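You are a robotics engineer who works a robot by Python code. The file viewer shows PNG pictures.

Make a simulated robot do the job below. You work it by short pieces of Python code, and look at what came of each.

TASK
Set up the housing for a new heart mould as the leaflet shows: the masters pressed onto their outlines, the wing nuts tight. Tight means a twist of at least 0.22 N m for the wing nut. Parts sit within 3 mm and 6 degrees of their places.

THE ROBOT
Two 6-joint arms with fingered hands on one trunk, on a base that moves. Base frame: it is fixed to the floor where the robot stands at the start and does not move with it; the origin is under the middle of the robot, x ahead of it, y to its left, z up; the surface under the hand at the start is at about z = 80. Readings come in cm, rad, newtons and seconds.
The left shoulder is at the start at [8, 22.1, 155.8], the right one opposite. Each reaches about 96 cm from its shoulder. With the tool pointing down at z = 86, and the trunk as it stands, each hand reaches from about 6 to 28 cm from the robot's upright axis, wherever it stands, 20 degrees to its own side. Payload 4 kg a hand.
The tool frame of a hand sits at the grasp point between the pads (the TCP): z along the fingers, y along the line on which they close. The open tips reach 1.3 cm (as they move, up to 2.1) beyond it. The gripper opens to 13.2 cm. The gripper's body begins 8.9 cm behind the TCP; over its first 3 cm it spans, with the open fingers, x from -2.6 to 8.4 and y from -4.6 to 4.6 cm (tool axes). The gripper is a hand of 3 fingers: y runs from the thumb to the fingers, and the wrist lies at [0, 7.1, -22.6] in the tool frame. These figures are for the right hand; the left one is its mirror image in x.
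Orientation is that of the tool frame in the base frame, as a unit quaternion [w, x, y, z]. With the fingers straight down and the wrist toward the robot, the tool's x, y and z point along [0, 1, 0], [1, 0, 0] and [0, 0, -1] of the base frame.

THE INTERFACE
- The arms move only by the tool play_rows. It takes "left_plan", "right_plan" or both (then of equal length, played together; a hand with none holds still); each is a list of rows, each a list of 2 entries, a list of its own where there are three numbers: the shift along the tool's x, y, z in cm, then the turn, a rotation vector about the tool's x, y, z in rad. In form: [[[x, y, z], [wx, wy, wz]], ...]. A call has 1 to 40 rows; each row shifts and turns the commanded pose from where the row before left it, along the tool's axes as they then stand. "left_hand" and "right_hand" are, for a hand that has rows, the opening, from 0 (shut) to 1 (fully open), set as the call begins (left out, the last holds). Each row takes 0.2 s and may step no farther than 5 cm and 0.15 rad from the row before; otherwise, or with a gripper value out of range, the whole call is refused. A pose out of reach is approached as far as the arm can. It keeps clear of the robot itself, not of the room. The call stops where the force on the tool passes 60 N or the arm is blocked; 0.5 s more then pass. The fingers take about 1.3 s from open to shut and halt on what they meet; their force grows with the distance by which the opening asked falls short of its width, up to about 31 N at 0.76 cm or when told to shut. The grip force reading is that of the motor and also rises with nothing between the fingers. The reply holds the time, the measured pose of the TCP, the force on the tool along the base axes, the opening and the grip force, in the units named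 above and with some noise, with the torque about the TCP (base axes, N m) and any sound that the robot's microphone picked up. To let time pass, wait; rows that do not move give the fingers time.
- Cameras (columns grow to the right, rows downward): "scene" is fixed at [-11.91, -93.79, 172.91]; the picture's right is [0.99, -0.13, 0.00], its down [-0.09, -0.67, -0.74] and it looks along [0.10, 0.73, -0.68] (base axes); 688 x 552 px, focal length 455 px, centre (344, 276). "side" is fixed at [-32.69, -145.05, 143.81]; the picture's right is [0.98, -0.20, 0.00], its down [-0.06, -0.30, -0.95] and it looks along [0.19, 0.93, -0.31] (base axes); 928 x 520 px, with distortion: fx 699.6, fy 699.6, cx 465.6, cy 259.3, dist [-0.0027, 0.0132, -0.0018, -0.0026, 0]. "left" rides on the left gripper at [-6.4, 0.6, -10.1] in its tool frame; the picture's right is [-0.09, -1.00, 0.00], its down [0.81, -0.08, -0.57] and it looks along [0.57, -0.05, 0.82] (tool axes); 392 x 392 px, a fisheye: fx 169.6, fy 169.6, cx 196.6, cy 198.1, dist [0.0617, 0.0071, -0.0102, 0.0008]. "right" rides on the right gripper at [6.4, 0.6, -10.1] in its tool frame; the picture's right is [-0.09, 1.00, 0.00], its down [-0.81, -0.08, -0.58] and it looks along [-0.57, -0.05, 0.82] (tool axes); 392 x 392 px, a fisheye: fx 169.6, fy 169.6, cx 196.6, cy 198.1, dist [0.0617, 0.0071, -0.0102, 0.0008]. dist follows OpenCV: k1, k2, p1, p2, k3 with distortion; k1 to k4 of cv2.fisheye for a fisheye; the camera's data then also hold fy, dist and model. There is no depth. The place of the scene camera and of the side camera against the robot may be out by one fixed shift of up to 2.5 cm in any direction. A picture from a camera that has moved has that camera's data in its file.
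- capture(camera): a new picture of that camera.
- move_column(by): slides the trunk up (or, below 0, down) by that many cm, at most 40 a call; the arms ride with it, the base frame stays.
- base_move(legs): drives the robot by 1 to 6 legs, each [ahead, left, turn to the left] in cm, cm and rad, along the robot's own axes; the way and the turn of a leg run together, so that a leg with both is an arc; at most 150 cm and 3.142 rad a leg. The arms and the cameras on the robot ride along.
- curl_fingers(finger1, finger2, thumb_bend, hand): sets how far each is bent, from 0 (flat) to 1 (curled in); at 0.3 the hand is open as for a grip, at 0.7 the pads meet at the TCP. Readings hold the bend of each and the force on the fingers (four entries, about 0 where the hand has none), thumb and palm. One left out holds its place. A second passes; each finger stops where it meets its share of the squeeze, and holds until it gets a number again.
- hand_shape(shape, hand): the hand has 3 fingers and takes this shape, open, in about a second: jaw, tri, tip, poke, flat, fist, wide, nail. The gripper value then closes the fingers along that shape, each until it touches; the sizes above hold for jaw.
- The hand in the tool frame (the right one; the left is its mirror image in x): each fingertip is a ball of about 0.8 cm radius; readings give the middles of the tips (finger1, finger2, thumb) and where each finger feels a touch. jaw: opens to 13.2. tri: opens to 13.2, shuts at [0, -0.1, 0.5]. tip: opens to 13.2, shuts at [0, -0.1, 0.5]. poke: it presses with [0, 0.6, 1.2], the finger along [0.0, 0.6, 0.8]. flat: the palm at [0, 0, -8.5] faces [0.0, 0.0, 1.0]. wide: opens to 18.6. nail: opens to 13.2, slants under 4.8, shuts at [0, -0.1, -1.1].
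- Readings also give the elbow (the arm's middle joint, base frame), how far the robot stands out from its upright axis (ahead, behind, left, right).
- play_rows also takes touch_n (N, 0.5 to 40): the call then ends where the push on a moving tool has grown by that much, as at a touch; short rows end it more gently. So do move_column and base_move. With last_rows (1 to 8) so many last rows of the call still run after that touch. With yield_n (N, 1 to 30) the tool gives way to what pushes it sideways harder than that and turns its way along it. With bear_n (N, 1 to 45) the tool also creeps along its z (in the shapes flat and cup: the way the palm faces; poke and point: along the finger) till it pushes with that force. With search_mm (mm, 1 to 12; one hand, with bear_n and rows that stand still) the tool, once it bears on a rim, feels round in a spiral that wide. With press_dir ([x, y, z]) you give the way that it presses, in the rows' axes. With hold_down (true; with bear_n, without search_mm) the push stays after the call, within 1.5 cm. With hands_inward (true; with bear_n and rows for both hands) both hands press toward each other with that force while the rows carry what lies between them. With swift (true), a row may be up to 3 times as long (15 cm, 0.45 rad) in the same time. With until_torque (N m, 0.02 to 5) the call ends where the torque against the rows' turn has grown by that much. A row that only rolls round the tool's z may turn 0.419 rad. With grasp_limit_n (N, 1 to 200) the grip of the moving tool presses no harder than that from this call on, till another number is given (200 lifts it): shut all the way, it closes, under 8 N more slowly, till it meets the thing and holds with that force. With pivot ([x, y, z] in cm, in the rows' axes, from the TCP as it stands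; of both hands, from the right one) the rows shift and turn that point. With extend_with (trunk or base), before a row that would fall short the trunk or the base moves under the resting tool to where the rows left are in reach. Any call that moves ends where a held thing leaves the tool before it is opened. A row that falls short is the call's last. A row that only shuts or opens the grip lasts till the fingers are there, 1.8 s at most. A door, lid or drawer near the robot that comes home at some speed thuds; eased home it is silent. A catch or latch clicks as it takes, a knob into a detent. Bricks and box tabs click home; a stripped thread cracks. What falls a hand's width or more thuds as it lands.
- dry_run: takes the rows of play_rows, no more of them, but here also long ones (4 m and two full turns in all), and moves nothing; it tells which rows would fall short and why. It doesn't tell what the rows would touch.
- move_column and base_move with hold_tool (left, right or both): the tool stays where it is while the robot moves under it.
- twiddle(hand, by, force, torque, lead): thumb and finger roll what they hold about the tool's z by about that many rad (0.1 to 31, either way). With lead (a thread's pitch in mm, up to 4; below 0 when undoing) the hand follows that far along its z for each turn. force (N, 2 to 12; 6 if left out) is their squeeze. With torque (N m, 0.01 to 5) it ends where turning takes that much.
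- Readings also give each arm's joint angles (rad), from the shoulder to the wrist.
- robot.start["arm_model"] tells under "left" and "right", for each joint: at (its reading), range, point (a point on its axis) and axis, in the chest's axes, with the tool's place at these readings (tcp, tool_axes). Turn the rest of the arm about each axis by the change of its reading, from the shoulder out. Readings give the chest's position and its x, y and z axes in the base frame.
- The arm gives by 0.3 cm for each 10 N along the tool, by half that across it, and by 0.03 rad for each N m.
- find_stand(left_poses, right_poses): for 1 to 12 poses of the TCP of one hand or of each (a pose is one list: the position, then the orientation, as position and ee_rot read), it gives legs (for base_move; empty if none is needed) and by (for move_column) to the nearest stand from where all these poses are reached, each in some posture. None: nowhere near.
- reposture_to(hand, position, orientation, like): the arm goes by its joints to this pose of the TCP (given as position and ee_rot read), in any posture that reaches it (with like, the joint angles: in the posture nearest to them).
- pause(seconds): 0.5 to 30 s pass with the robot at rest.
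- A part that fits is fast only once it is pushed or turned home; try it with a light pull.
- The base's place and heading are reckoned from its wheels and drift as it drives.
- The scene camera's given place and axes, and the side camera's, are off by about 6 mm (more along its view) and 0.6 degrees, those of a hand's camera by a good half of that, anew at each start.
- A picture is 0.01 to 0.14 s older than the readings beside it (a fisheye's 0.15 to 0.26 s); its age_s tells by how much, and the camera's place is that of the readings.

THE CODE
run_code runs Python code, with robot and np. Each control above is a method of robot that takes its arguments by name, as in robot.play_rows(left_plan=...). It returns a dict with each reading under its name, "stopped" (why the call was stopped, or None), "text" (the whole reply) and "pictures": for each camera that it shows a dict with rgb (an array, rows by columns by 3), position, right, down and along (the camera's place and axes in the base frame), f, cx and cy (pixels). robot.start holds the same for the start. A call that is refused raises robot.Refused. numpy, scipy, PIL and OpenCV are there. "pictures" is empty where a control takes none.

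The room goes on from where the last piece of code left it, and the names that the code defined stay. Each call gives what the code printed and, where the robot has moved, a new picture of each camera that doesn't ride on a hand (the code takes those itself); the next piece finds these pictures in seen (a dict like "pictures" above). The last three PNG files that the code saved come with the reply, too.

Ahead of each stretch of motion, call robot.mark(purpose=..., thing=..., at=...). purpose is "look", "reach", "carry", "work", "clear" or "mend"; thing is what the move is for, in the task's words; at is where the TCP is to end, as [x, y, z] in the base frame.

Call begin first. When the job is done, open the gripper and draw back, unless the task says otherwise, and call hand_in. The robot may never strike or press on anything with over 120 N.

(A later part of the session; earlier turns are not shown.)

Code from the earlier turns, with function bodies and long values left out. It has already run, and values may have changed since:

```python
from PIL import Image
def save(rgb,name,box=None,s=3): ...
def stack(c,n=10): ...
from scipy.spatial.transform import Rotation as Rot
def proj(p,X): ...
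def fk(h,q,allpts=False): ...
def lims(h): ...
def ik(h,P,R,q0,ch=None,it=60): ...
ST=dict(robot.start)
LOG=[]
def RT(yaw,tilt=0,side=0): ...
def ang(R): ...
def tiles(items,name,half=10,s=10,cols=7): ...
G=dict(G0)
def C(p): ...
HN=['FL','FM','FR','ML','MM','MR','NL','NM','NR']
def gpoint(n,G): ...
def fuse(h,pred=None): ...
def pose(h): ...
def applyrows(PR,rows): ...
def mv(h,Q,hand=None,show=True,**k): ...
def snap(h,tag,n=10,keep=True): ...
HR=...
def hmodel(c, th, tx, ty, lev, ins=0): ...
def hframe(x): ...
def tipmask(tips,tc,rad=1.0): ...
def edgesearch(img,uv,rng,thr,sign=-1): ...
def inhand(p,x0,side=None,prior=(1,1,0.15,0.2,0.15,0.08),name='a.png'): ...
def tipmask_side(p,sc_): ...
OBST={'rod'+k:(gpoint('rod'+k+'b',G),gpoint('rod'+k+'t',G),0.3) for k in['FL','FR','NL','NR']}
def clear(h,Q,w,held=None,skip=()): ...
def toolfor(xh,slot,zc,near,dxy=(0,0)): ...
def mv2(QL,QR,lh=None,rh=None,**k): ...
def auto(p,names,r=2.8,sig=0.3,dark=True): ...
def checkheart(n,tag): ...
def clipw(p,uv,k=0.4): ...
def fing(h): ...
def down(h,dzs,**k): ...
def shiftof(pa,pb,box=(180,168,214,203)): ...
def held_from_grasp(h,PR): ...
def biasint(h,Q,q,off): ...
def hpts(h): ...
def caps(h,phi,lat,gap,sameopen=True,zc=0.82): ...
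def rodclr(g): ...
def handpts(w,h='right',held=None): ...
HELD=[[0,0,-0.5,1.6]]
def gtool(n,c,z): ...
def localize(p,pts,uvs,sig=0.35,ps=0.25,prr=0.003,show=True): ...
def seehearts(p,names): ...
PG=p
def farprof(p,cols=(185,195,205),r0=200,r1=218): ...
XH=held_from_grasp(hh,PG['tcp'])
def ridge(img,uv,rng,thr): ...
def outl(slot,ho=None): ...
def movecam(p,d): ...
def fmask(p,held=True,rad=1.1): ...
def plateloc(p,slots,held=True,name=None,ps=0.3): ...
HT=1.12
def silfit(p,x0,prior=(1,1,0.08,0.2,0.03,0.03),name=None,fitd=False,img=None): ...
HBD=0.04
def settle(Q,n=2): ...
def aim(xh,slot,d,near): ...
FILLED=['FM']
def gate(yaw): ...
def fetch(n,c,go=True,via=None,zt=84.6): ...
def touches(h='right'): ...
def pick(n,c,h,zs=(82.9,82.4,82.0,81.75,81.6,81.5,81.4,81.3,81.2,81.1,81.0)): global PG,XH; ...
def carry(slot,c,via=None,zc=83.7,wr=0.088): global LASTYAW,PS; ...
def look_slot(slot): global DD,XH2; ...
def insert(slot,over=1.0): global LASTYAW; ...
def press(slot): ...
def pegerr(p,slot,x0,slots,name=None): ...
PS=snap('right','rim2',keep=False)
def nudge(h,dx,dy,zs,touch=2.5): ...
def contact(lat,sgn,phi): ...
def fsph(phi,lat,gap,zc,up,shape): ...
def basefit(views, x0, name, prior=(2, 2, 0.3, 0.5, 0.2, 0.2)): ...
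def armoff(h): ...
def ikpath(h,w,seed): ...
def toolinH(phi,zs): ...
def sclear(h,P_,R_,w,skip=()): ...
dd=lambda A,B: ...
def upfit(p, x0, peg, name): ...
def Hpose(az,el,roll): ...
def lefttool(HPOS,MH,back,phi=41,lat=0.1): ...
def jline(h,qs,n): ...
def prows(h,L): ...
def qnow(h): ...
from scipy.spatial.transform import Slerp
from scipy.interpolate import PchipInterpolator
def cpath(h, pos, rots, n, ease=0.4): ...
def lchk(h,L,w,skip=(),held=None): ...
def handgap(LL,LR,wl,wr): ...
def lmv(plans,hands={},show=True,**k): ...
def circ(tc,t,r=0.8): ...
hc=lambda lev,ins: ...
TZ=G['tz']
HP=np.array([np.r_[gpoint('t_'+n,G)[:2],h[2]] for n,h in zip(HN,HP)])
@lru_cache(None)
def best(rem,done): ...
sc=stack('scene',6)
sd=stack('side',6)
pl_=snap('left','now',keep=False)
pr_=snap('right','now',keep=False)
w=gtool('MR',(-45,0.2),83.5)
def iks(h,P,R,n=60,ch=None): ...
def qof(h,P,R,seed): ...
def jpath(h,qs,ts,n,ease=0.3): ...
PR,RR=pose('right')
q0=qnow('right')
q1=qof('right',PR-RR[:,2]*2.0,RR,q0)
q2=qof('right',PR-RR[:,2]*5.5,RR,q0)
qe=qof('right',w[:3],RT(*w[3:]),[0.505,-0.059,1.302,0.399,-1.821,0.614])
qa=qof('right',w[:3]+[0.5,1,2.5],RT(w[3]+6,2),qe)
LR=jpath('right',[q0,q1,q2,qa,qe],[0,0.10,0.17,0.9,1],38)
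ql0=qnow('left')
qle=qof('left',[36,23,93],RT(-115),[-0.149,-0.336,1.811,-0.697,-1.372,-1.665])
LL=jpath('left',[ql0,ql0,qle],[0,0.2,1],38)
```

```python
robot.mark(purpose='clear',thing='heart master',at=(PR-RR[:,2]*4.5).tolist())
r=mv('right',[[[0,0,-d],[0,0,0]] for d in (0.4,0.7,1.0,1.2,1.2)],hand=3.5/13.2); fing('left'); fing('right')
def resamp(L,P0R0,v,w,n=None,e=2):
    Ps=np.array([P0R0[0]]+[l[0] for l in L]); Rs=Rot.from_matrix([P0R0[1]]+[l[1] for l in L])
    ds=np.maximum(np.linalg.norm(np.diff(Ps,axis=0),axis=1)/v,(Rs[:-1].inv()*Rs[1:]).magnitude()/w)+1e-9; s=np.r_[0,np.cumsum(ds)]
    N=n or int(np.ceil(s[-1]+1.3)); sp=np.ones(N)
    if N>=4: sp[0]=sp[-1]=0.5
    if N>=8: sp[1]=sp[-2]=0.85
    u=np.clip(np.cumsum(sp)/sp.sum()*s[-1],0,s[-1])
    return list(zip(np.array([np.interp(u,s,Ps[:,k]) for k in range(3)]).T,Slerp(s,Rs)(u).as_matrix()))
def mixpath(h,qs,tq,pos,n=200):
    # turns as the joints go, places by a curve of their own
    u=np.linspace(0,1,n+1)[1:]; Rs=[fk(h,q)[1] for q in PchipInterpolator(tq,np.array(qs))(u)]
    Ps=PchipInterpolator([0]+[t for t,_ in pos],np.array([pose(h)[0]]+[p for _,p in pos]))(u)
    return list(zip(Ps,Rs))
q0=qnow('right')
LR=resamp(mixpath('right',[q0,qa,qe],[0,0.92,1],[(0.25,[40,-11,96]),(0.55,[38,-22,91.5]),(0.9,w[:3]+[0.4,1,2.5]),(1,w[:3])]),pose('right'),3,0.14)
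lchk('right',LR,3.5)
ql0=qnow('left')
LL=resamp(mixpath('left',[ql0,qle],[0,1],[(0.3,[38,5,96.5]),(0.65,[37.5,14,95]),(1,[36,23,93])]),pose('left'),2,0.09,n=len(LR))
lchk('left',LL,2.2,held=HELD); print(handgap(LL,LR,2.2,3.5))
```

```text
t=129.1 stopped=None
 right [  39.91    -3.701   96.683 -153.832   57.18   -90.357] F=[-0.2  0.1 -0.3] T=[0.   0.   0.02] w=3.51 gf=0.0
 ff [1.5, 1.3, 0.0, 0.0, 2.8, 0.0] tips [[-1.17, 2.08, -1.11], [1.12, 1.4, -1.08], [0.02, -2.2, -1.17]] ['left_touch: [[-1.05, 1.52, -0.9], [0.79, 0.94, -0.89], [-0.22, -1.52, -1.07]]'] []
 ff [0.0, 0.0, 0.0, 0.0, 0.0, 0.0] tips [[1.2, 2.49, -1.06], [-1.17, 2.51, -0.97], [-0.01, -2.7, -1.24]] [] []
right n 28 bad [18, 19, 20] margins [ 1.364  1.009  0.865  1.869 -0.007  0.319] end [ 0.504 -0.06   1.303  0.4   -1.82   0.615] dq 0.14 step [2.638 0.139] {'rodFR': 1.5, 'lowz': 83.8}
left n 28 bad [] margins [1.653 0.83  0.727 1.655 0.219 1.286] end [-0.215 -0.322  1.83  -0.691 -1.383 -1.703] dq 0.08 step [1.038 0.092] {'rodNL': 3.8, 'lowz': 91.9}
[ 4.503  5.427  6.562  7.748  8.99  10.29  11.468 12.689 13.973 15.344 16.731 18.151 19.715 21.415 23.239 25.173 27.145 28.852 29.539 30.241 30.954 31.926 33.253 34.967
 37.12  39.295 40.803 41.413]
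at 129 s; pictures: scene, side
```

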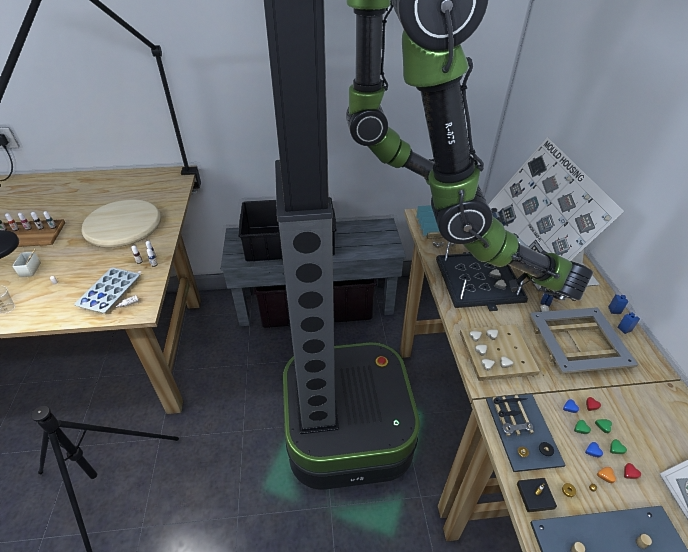

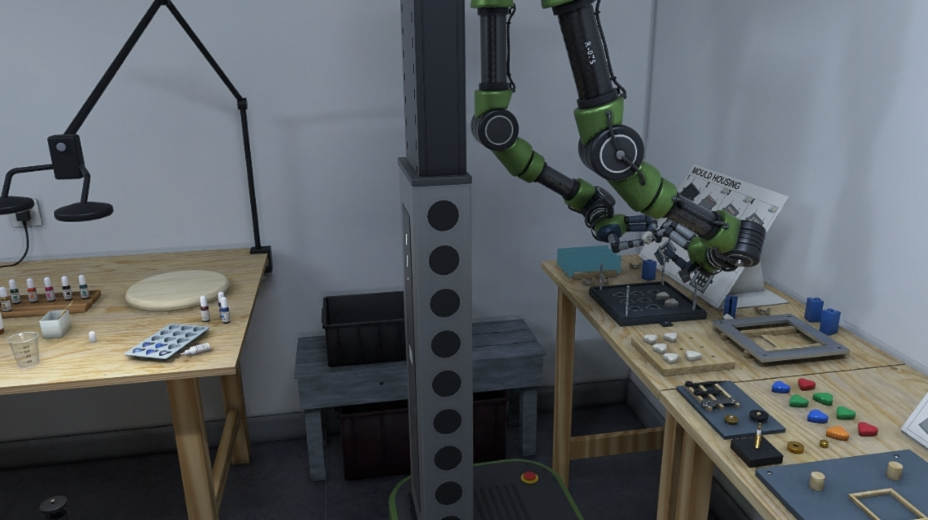

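```python
LR=resamp(mixpath('right',[q0,qa,qe],[0,0.92,1],[(0.25,[41,-11,96]),(0.5,[41.5,-19,90.5]),(0.72,[37.5,-27,86.8]),(0.9,w[:3]+[0.5,1,2.3]),(1,w[:3])]),pose('right'),3,0.135)
ok1=lchk('right',LR,3.5)
LL=resamp(mixpath('left',[ql0,qle],[0,1],[(0.3,[38,5,96.5]),(0.65,[37.5,14,95]),(1,[36,23,93])]),pose('left'),2,0.09,n=len(LR))
ok2=lchk('left',LL,2.2,held=HELD); print(handgap(LL,LR,2.2,3.5).min())
if ok1 and ok2:
    robot.mark(purpose='reach',thing='heart master',at=[w[0],w[1],81.5])
    r=lmv({'left':LL+LL[-1:]*2,'right':LR+LR[-1:]*2}); fing('left'); fing('right')
    n='MR'; p,h,ed=checkheart(n,'pre'+n); tiles([(p,proj(C(p),np.r_[h[:2],TZ+.55]),n,ed)],'a.png',half=60,s=6,cols=1)
    pL=snap('left','wait'); save(pL['rgb'],'l.png',s=3)
```

```text
right n 29 bad [] margins [1.364 1.059 0.858 1.869 0.07  0.316] end [ 0.504 -0.06   1.303  0.4   -1.82   0.615] dq 0.14 step [2.483 0.134] {'rodFR': 1.4, 'lowz': 83.8}
left n 29 bad [] margins [1.653 0.83  0.728 1.653 0.219 1.286] end [-0.215 -0.322  1.83  -0.691 -1.383 -1.703] dq 0.08 step [1.001 0.088] {'rodNL': 3.8, 'lowz': 91.9}
4.510629610021493
t=135.7 stopped=None
 left [  35.984   22.953   93.03  -114.968    0.029   -0.254] F=[-0.3  0.9  0. ] T=[-0.01 -0.03 -0.01] w=2.20 gf=4.5
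 right [ 33.67  -31.547  83.532 -65.028   0.066  -0.165] F=[ 0.4  0.2 -0.9] T=[0.04 0.   0.01] w=3.51 gf=0.1
 ff [2.0, 0.9, 0.0, 0.1, 2.7, 0.1] tips [[-1.17, 2.08, -1.11], [1.25, 1.39, -0.98], [0.0, -2.12, -1.11]] ['left_touch: [[-1.12, 1.43, -1.1], [0.67, 0.91, -0.94], [-0.16, -1.55, -0.96]]'] []
 ff [0.0, 0.0, 0.0, 0.1, 0.0, 0.1] tips [[1.2, 2.49, -1.06], [-1.17, 2.51, -0.97], [-0.01, -2.7, -1.24]] [] []
seen MR [ 33.882 -31.759] -20.6 model [ 33.698 -31.803] -20.0 59 0.027
at 136 s; pictures: scene, side, a.png, l.png
```

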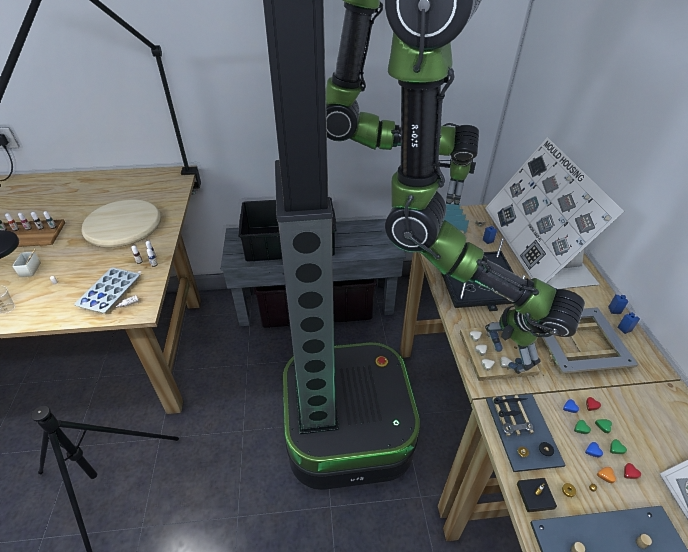

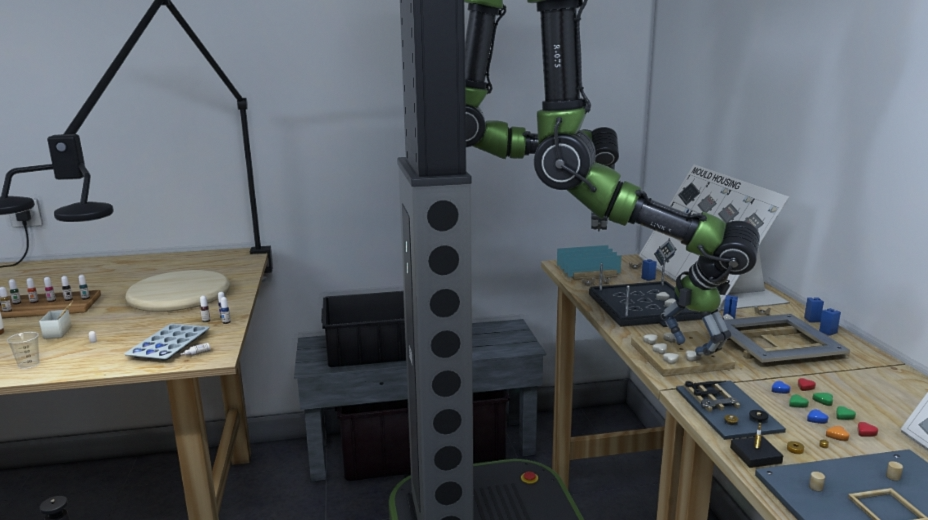

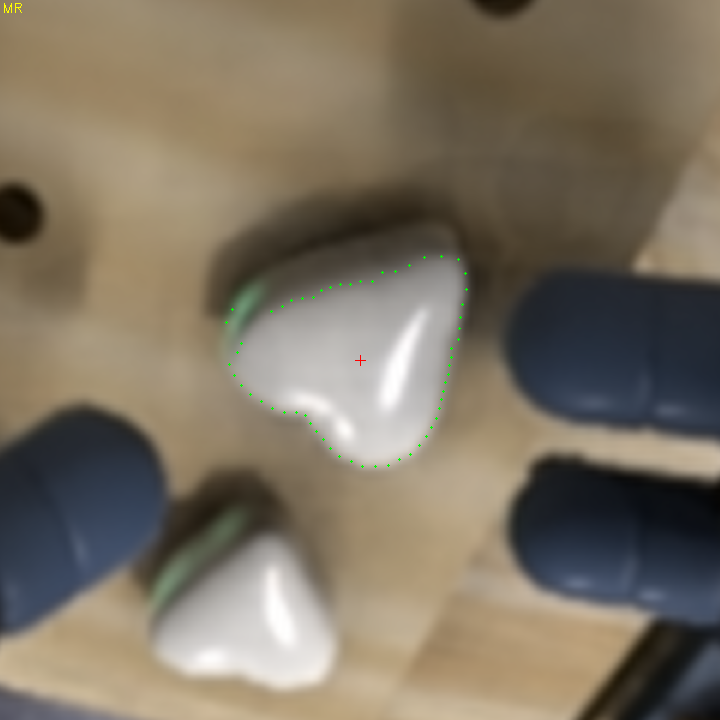

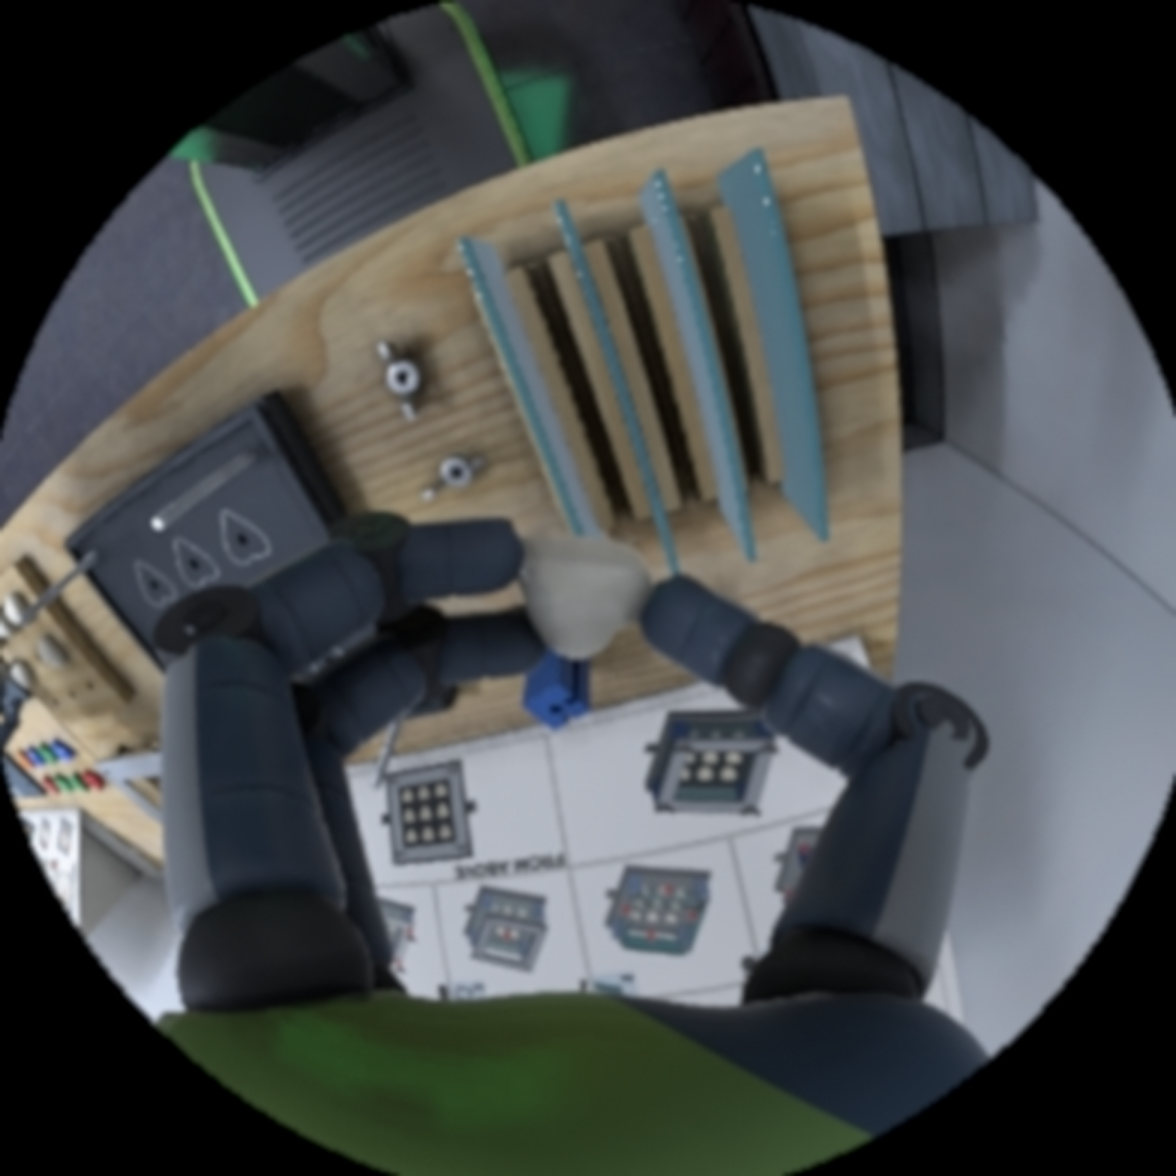

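```python
c=(-45,0.2); ok=pick('MR',c,h+0.3*(h-HP[HN.index('MR')])); print(ok)
XH=silfit(PG,XH,prior=(0.3,0.3,0.05,0.15,0.02,0.02),name='a.png'); print(XH)
```

```text
t=138.2 stopped=stopped in row 9 (right hand): the force on the tool changed by as much as was asked; the commanded pose now lies on the row's line, as far along as the tool got
 right [ 33.972 -31.56   81.51  -65.101  -0.132   0.323] F=[ 0.1 -0.2  3.1] T=[0.02 0.05 0.  ] w=3.42 gf=0.1
 ff [0.0, 0.0, 0.1, 0.0, 2.2, 0.0] tips [[1.2, 2.49, -1.06], [-1.17, 2.51, -0.97], [-0.03, -2.6, -1.2]] ['right_touch: [-, -, [-0.16, -2.61, -0.07]]'] []
t=139.7 stopped=None
 right [ 33.949 -31.573  81.45  -65.102  -0.113   0.328] F=[-1.1  0.7  2. ] T=[ 0.03  0.01 -0.05] w=2.30 gf=6.2
 ff [3.3, 1.7, 0.0, 0.1, 6.4, 0.0] tips [[1.24, 1.95, -1.11], [-1.15, 1.84, -1.11], [0.04, -1.96, -1.18]] ['right_touch: [[1.01, 1.38, -1.11], [-0.82, 1.24, -1.17], [-0.18, -1.49, -0.78]]'] []
True
in hand [-0.301  0.146 -1.235] [49.683  0.102 -0.019] d 0.04 peg tip [-0.302  0.143  0.685] [0, 21] 0.22
[-0.301  0.146 -1.235  0.867  0.002 -0.   ]
at 140 s; pictures: scene, side, a.png
```

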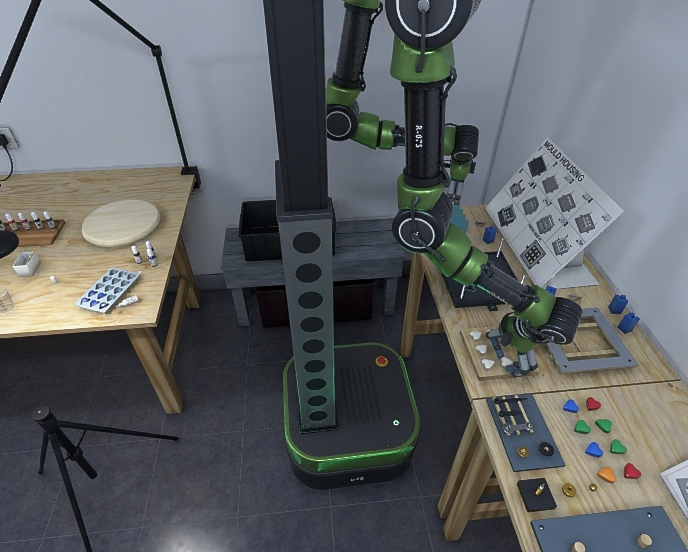

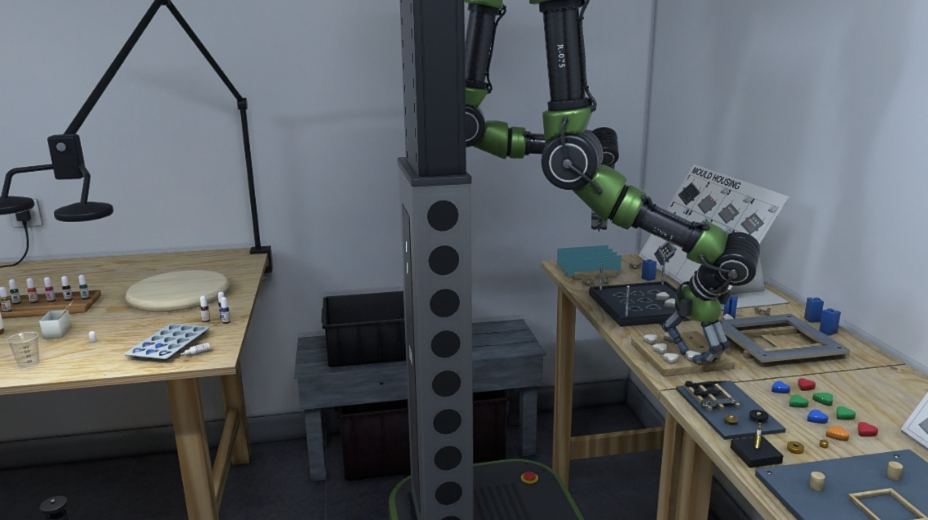

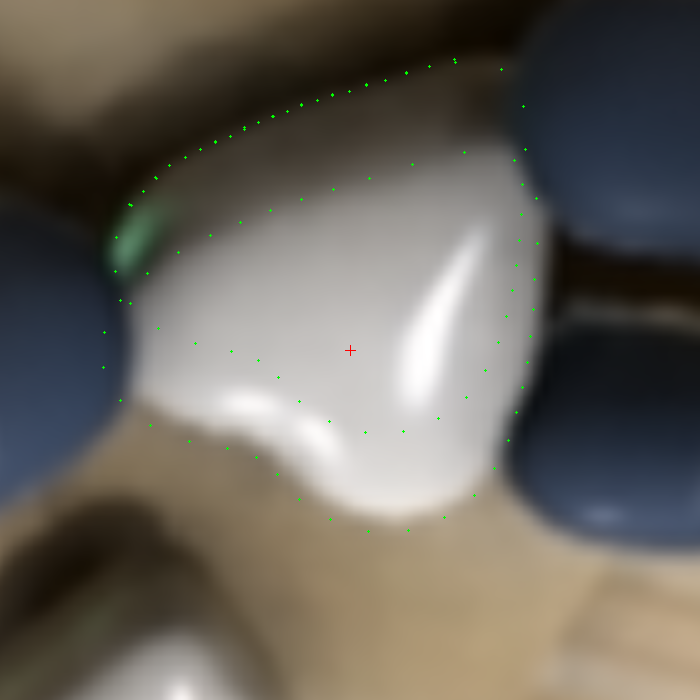

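```python
XH=np.array([-0.22,0.15,-1.30,np.radians(48),0,0]); ok=carry('FL',c); print(ok)
if ok:
    DD=plateloc(PS,[s for s in HN if s not in FILLED],name='a.png'); XH2=silfit(PS,XH,prior=(1,1,0.02,0.2,0.03,0.03),name='b.png')
```

```text
n=49 bad=[] margins=[1.077 1.098 0.865 2.142 0.049 1.752] end=[-0.791  0.27   0.9   -0.721 -1.319 -1.25 ] {'rodFL': 3.4, 'rodFR': 1.6, 'rodNR': 3.8, 'lowz': 80.3}
t=145.1 stopped=None
 right [ 36.988 -19.786  83.623  34.836  -0.006  -0.05 ] F=[-0.5 -0.3 -0.4] T=[ 0.02  0.   -0.02] w=2.13 gf=5.9
 ff [4.1, 1.4, 0.0, 0.0, 4.9, 0.0] tips [[1.2, 1.93, -1.16], [-1.26, 1.83, -0.99], [-0.01, -2.08, -1.18]] ['right_touch: [[0.89, 1.22, -0.84], [-0.92, 1.22, -0.93], [-0.17, -1.43, -0.96]]'] []
t=151.2 stopped=None
 right [ 43.213   3.352  83.297 130.585  -0.093   0.024] F=[-1.5 -0.3  0.2] T=[ 0.03  0.01 -0.02] w=2.07 gf=5.1
 ff [3.3, 1.1, 0.0, 0.0, 3.7, 0.0] tips [[1.2, 1.93, -1.16], [-1.19, 1.73, -1.14], [0.01, -2.03, -1.25]] ['right_touch: [[0.83, 1.34, -1.1], [-0.66, 1.19, -0.44], [-0.14, -1.32, -0.93]]'] []
True
hand offset [-0.053  0.021 -0.153] [ 0.013 -0.053 -0.203] {'FL': 6, 'ML': 72, 'MM': 72, 'MR': 72, 'NL': 72, 'NM': 62, 'NR': 8} med 0.08
in hand [-0.163  0.278 -1.295] [57.932  1.57  20.071] d 0.03 peg tip [0.496 0.227 0.508] [19, 24] 0.66
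at 151 s; pictures: scene, side, a.png, b.png
```

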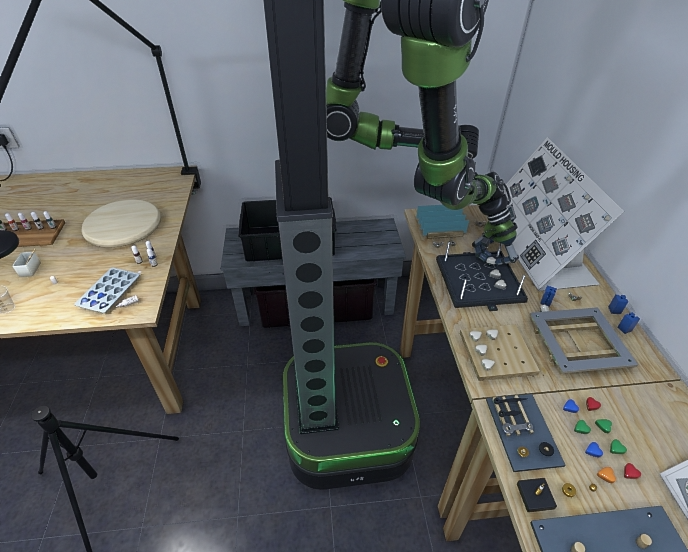

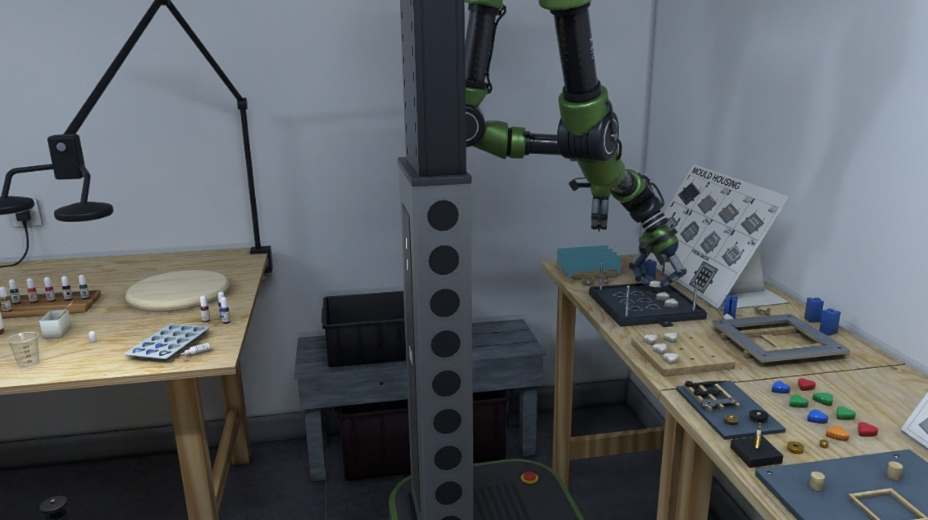

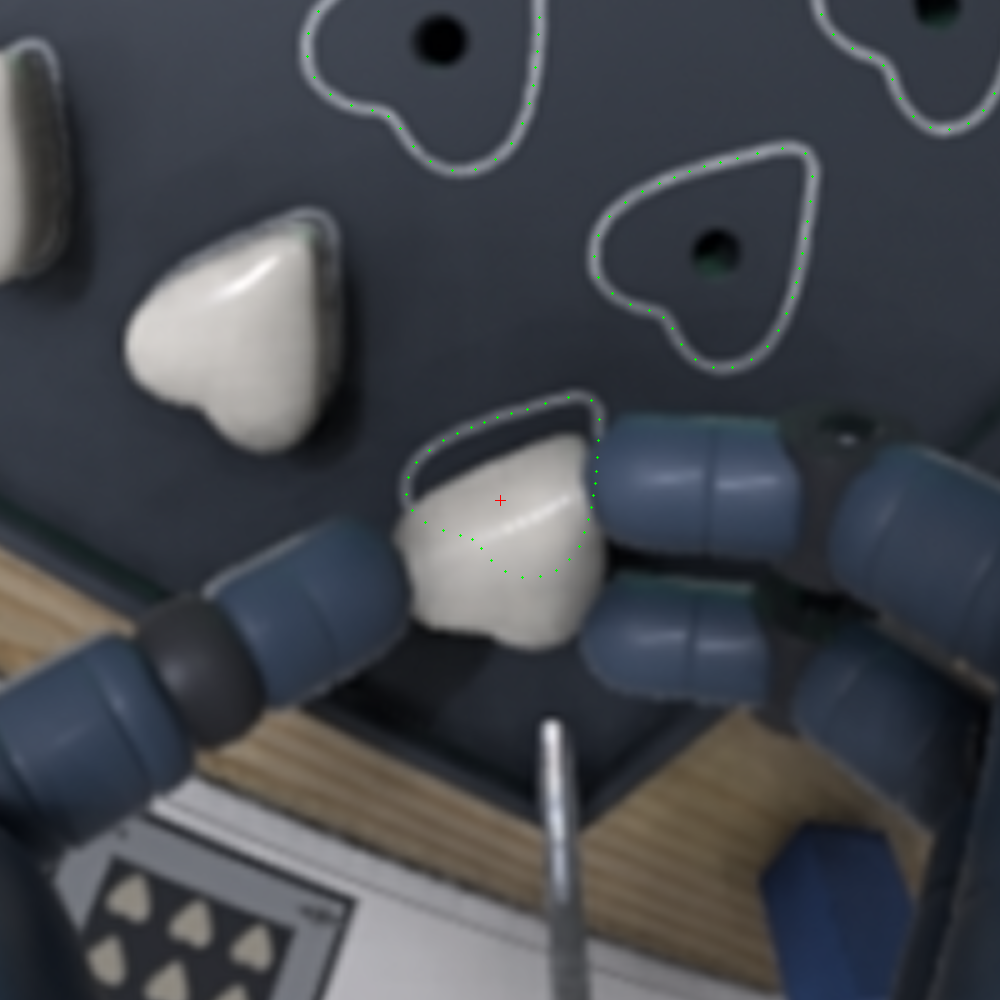

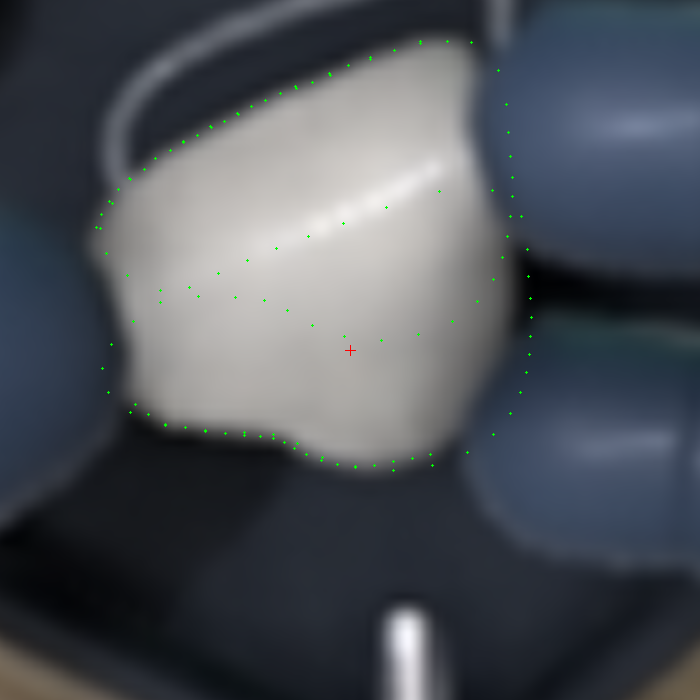

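```python
x1=silfit(PS,np.r_[XH2[:4],0.03,0.4],prior=(1,1,0.3,0.4,0.3,0.3),name='b.png')
x2=silfit(PS,np.r_[XH2[:4],0.03,0.6],prior=(1,1,0.3,0.4,0.3,0.3),name='c.png')
sc=stack('scene',10); sd=stack('side',10); sc['tag']='scene'; sd['tag']='side'
P_,R_=pose('right'); c_,M_=hframe(x1); X=P_+R_@c_
tiles([(sd,proj(C(sd),X),'side'),(sc,proj(C(sc),X),'scene')],'a.png',half=30,s=12,cols=2)
print(HT,HR,HBD)
```

```text
in hand [-0.354  0.302 -0.902] [52.748  8.707 16.972] d 0.04 peg tip [0.204 0.015 0.912] [20, 24] 0.4
in hand [-0.401  0.236 -0.854] [55.491  5.665 16.846] d 0.04 peg tip [0.155 0.05  0.975] [19, 25] 0.43
1.12 [1.654 1.549 1.338 1.165 1.121 1.186 1.359 1.502 1.558 1.474 1.268 1.107 1.057] 0.04
at 151 s; pictures: b.png, c.png, a.png
```

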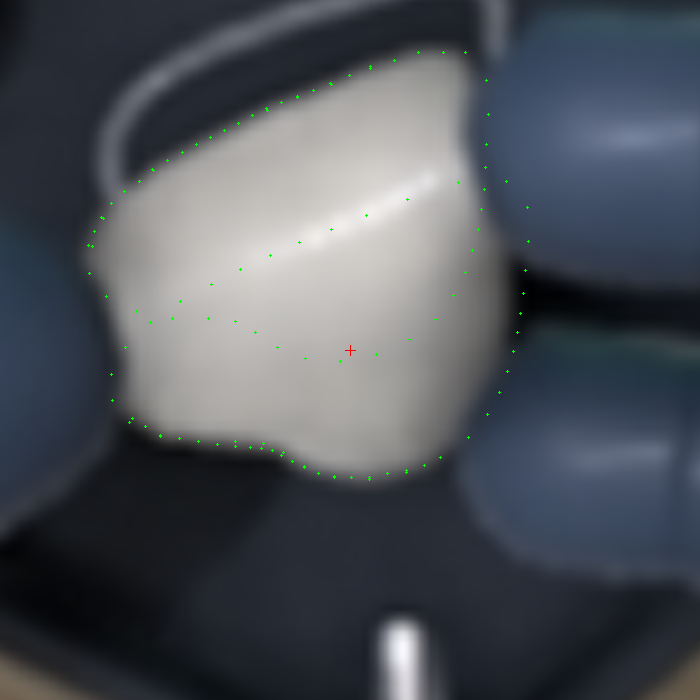

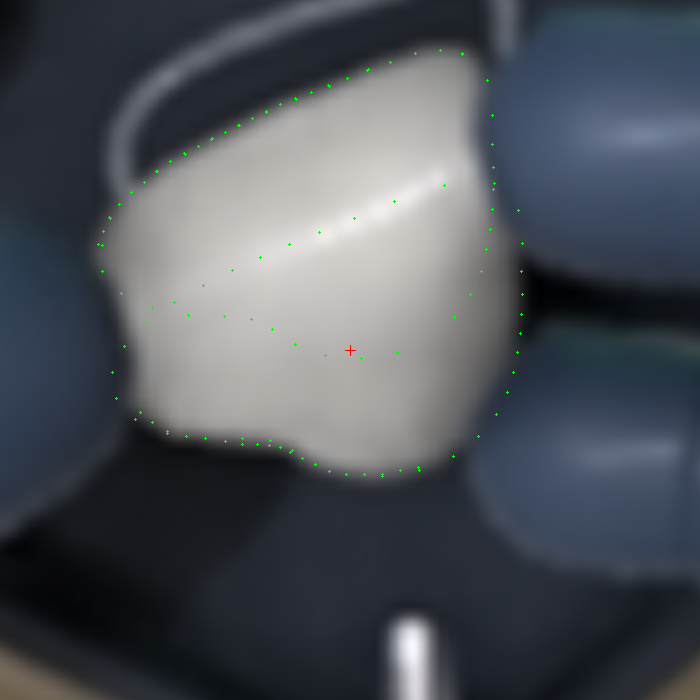

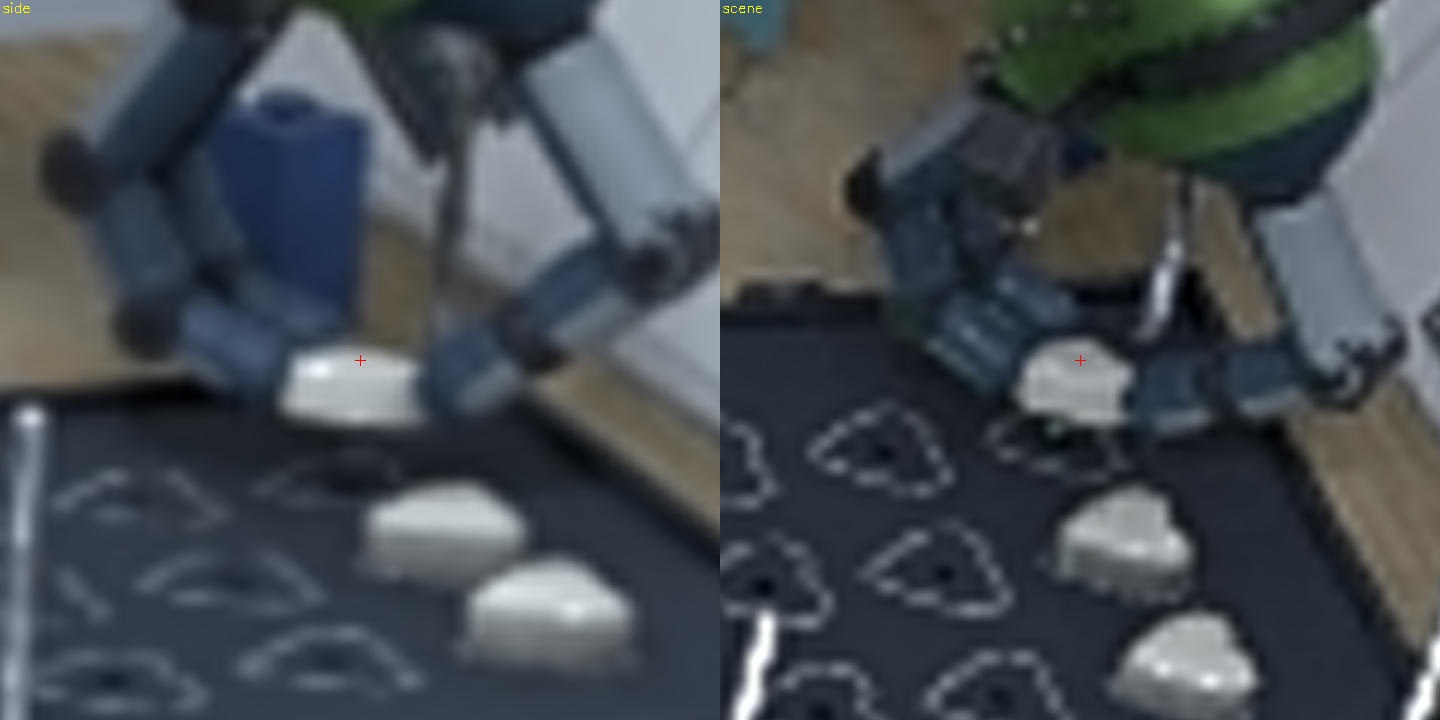

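```python
XT=silfit(PS,np.r_[-0.28,0.25,-1.05,np.radians(54),0.12,0.32],prior=(1,1,0.05,0.2,0.08,0.1),name='b.png')
def target(xh,slot,d,gap,dth=0):
    c,M=hframe(xh); R=Rot.from_rotvec([0,0,np.pi+G['pt']-d[5]+dth]).as_matrix()@M.T; tip=c-M[:,2]*(HT+0.8)
    return np.r_[gpoint('h_'+slot,G)[:2]-d[:2],81.64+gap]-R@tip,R
Pt,Rt=target(XT,'FL',DD,0.45); print(Pt,ang(Rt))
for s_ in FILLED: g=gpoint('h_'+s_,G); OBST['h'+s_]=(np.r_[g[:2],81.5],np.r_[g[:2],81.6],1.5)
L=cpath('right',[(1,Pt)],[(1,Rt)],7); lchk('right',L,2.1)
```

```text
in hand [-0.276  0.334 -1.039] [52.332  8.602 18.115] d 0.04 peg tip [0.319 0.052 0.765] [19, 24] 0.41
[43.405  3.579 82.9  ] [127.894   8.458 -18.25 ]
right n 7 bad [] margins [1.085 1.219 0.879 2.145 0.723 1.779] end [-0.725  0.067  1.127 -0.67  -1.06  -1.074] dq 0.05 step [0.087 0.063] {'rodFL': 3.3, 'hFM': 1.2, 'hFR': 3.9, 'lowz': 82.8}
at 151 s; pictures: b.png
```

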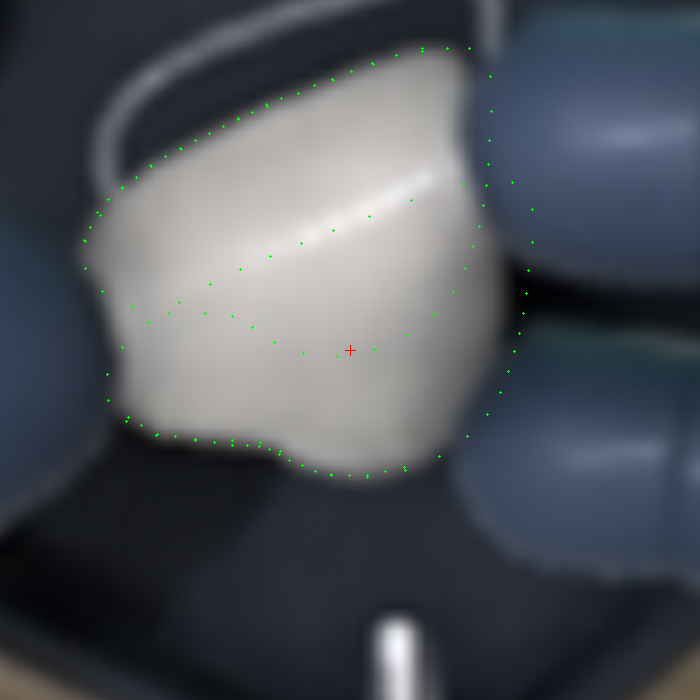

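```python
robot.mark(purpose='mend',thing='heart master',at=Pt.tolist())
r=lmv({'right':L+L[-1:]*2}); fing('right')
PS=snap('right','slotFL2'); DD=plateloc(PS,[s for s in HN if s not in FILLED],name='a.png'); XT2=silfit(PS,XT,prior=(1,1,0.05,0.2,0.08,0.1),name='b.png')
sc=stack('scene',12); sd=stack('side',12); sc['tag']='scene'; sd['tag']='side'
P_,R_=pose('right'); c_,M_=hframe(XT2); X=P_+R_@c_
tiles([(sd,proj(C(sd),X),'side'),(sc,proj(C(sc),X),'scene')],'c.png',half=20,s=18,cols=2)
Pt,Rt=target(XT2,'FL',DD,0.45); print(Pt,ang(Rt))
```

```text
t=153.2 stopped=None
 right [ 43.354   3.535  82.794 127.991   8.523 -18.167] F=[ 0.2 -0.9 -0.1] T=[ 0.03  0.   -0.01] w=2.07 gf=4.8
 ff [3.1, 1.2, 0.0, 0.1, 3.5, 0.0] tips [[1.28, 1.83, -1.06], [-1.19, 1.73, -1.14], [0.02, -1.91, -1.19]] ['right_touch: [[0.92, 1.27, -1.07], [-0.68, 1.17, -0.48], [-0.09, -1.19, -0.95]]'] []
hand offset [-0.03  -0.035 -0.008] [ 0.008 -0.073 -0.057] {'FL': 12, 'ML': 72, 'MM': 72, 'MR': 34, 'NL': 67, 'NM': 29} med 0.08
in hand [-0.294  0.327 -1.032] [52.654  8.363 18.007] d 0.04 peg tip [0.297 0.052 0.774] [18, 22] 0.47
[43.362  3.624 82.902] [127.379   8.225 -18.133]
at 153 s; pictures: scene, side, a.png, b.png, c.png
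```

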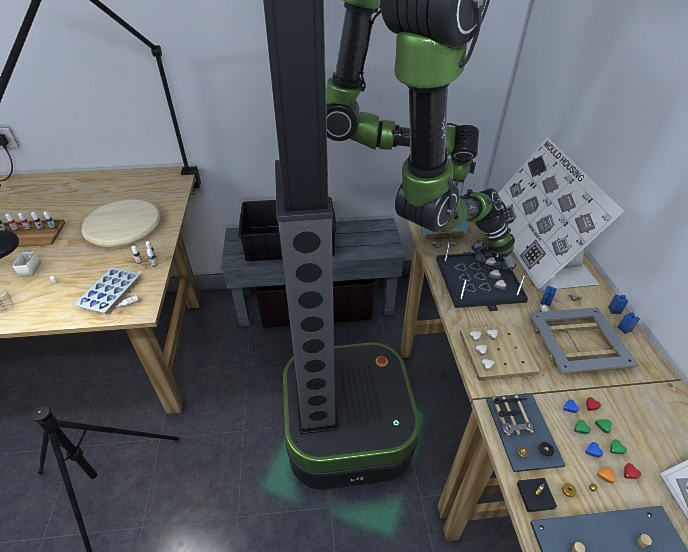

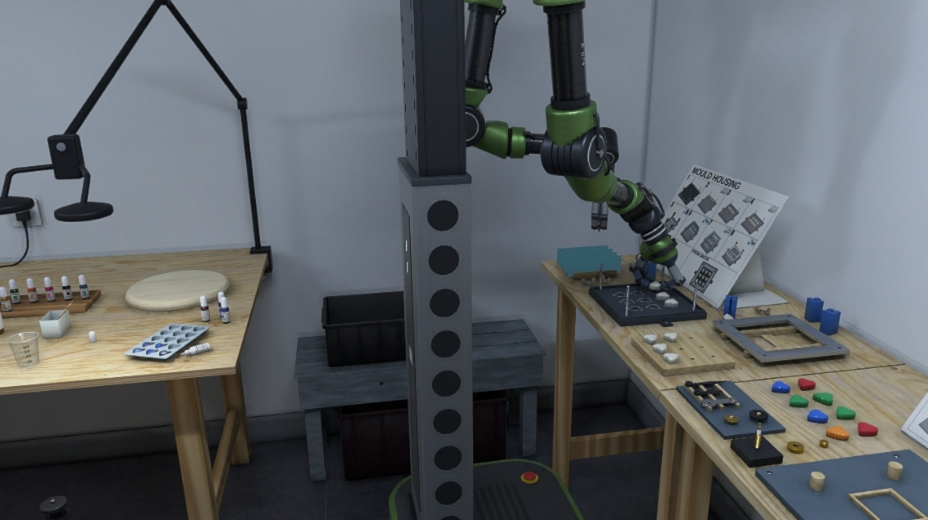

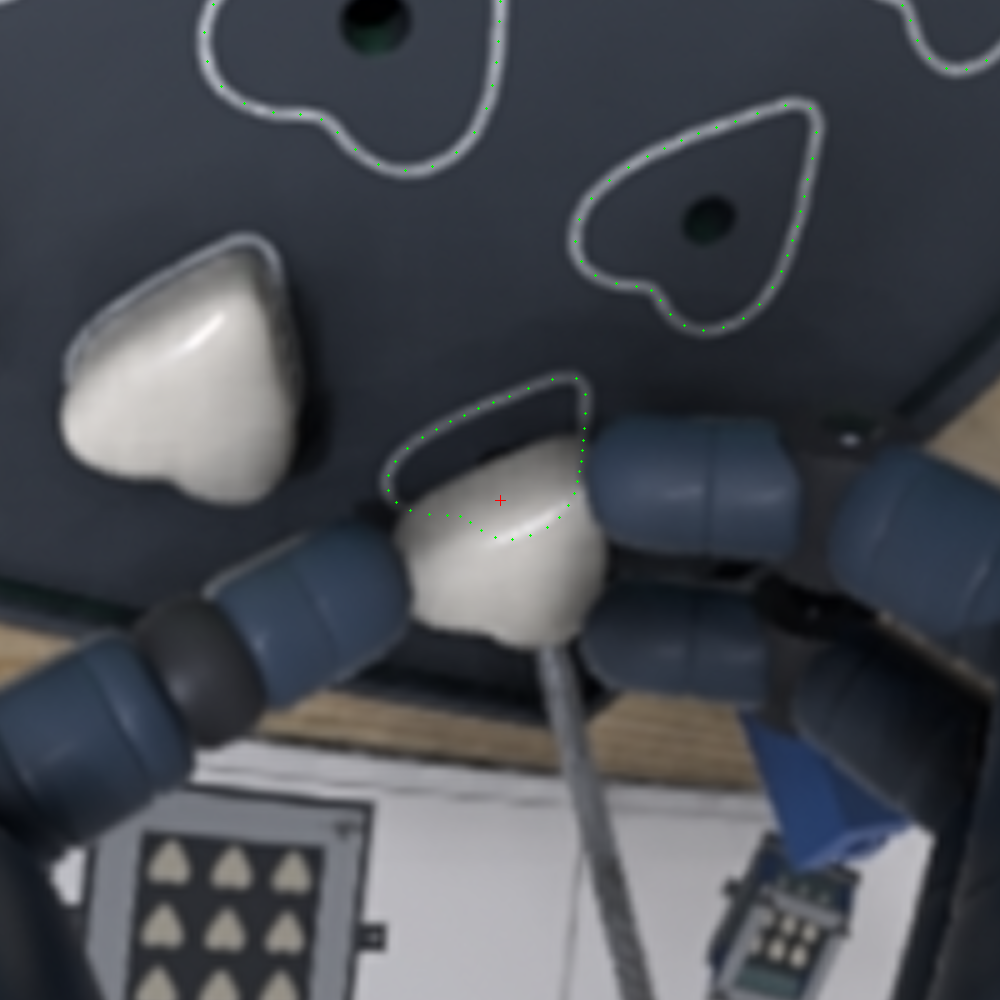

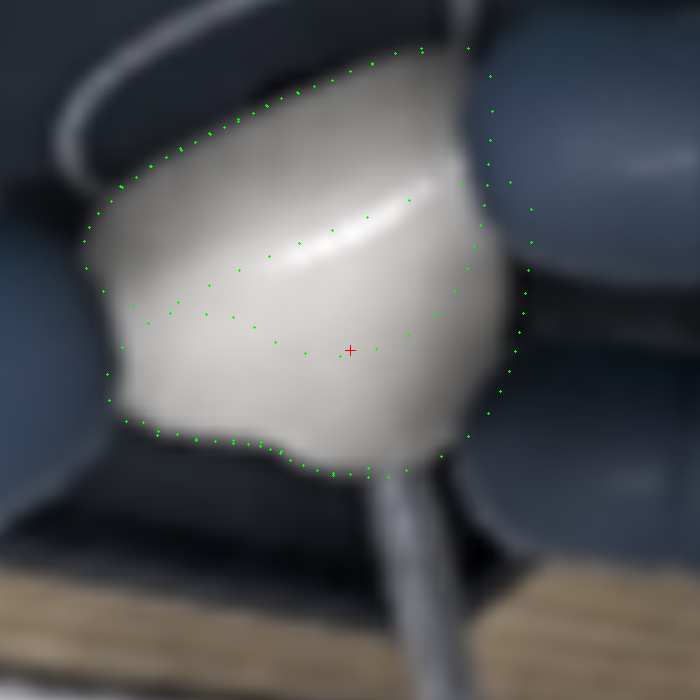

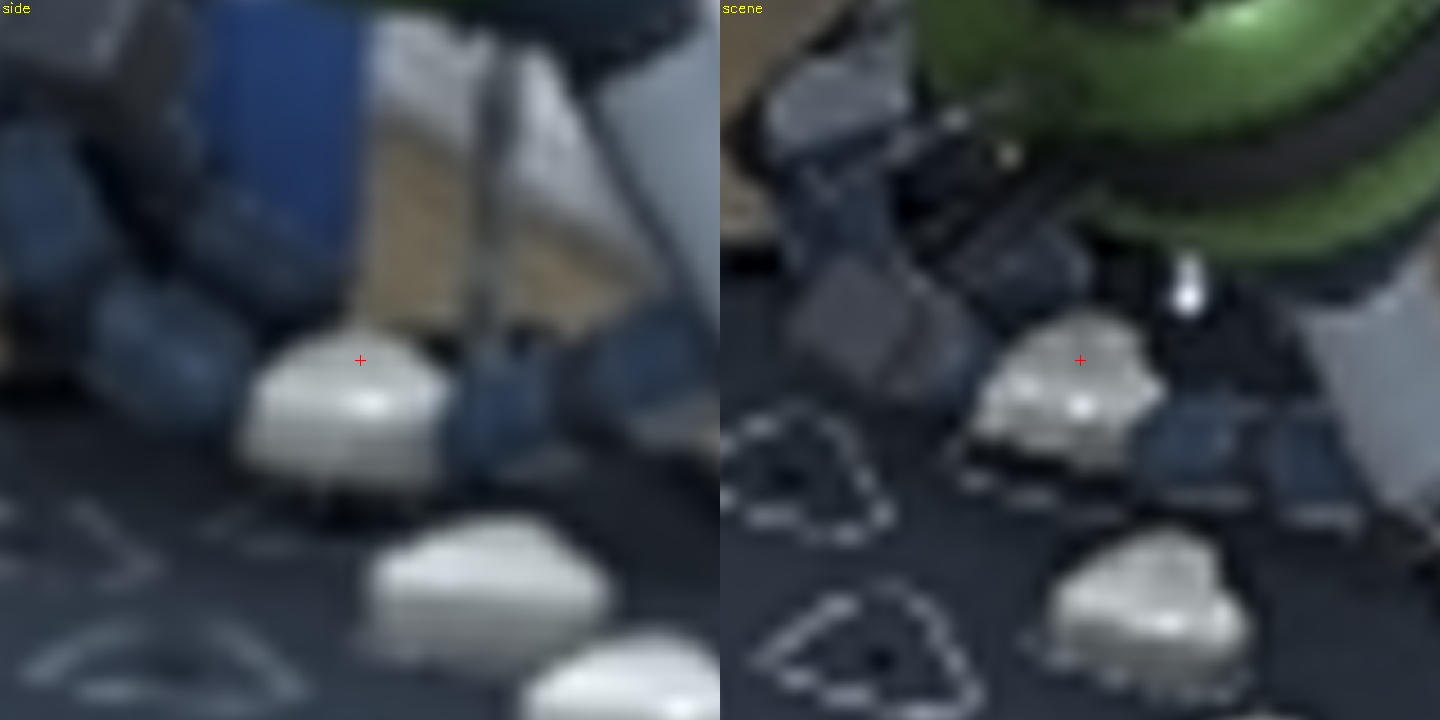

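```python
def sink(h,Pt,Rt,gap,gs=(0.3,0.2,0.1,0.0,-0.1,-0.2,-0.35,-0.5,-0.65,-0.8,-0.9),touch=2.5):
    L=[(Pt+[0,0,g-gap],Rt) for g in gs]; r=lmv({h:L},touch_n=touch); fing(h); d=pose(h)[0][2]-(Pt[2]-gap); print('peg tip over plate',d.round(2)); return d
robot.mark(purpose='carry',thing='heart master',at=(Pt-[0,0,1.25]).tolist())
Pt2=Pt+Rt[:,1]*[1,1,0]*0.04
d=sink('right',Pt2,Rt,0.45,gs=(0.35,0.3,0.2,0.1,0.0,-0.1,-0.2,-0.35,-0.5,-0.65,-0.8,-0.9))
PS=snap('right','slotFL3',keep=False); DD=plateloc(PS,[s for s in HN if s not in FILLED],name='a.png'); XT3=silfit(PS,XT2,prior=(1,1,0.05,0.2,0.08,0.1),name='b.png')
```

```text
t=156.2 stopped=stopped in row 12 (right hand): the force on the tool changed by as much as was asked; the commanded pose now lies on the row's line, as far along as the tool got
 right [ 43.378   3.653  81.903 127.435   8.146 -17.608] F=[0.6 0.1 0. ] T=[ 0.02 -0.01  0.01] w=2.07 gf=6.0
 ff [3.0, 2.1, 0.0, 0.1, 4.5, 0.0] tips [[1.28, 1.83, -1.06], [-1.19, 1.73, -1.14], [-0.01, -2.0, -1.16]] ['right_touch: [[0.96, 1.16, -1.06], [-0.74, 1.24, -0.4], [-0.06, -1.24, -0.85]]'] []
peg tip over plate -0.55
hand offset [-0.06  -0.074 -0.025] [ 0.21  -0.092 -0.048] {'FL': 1, 'ML': 72, 'MM': 72, 'MR': 31, 'NL': 62, 'NM': 26} med 0.08
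in hand [-0.322  0.334 -1.029] [52.125  9.099 19.116] d 0.04 peg tip [0.304 0.036 0.761] [19, 22] 0.33
at 156 s; pictures: scene, side, a.png, b.png
```

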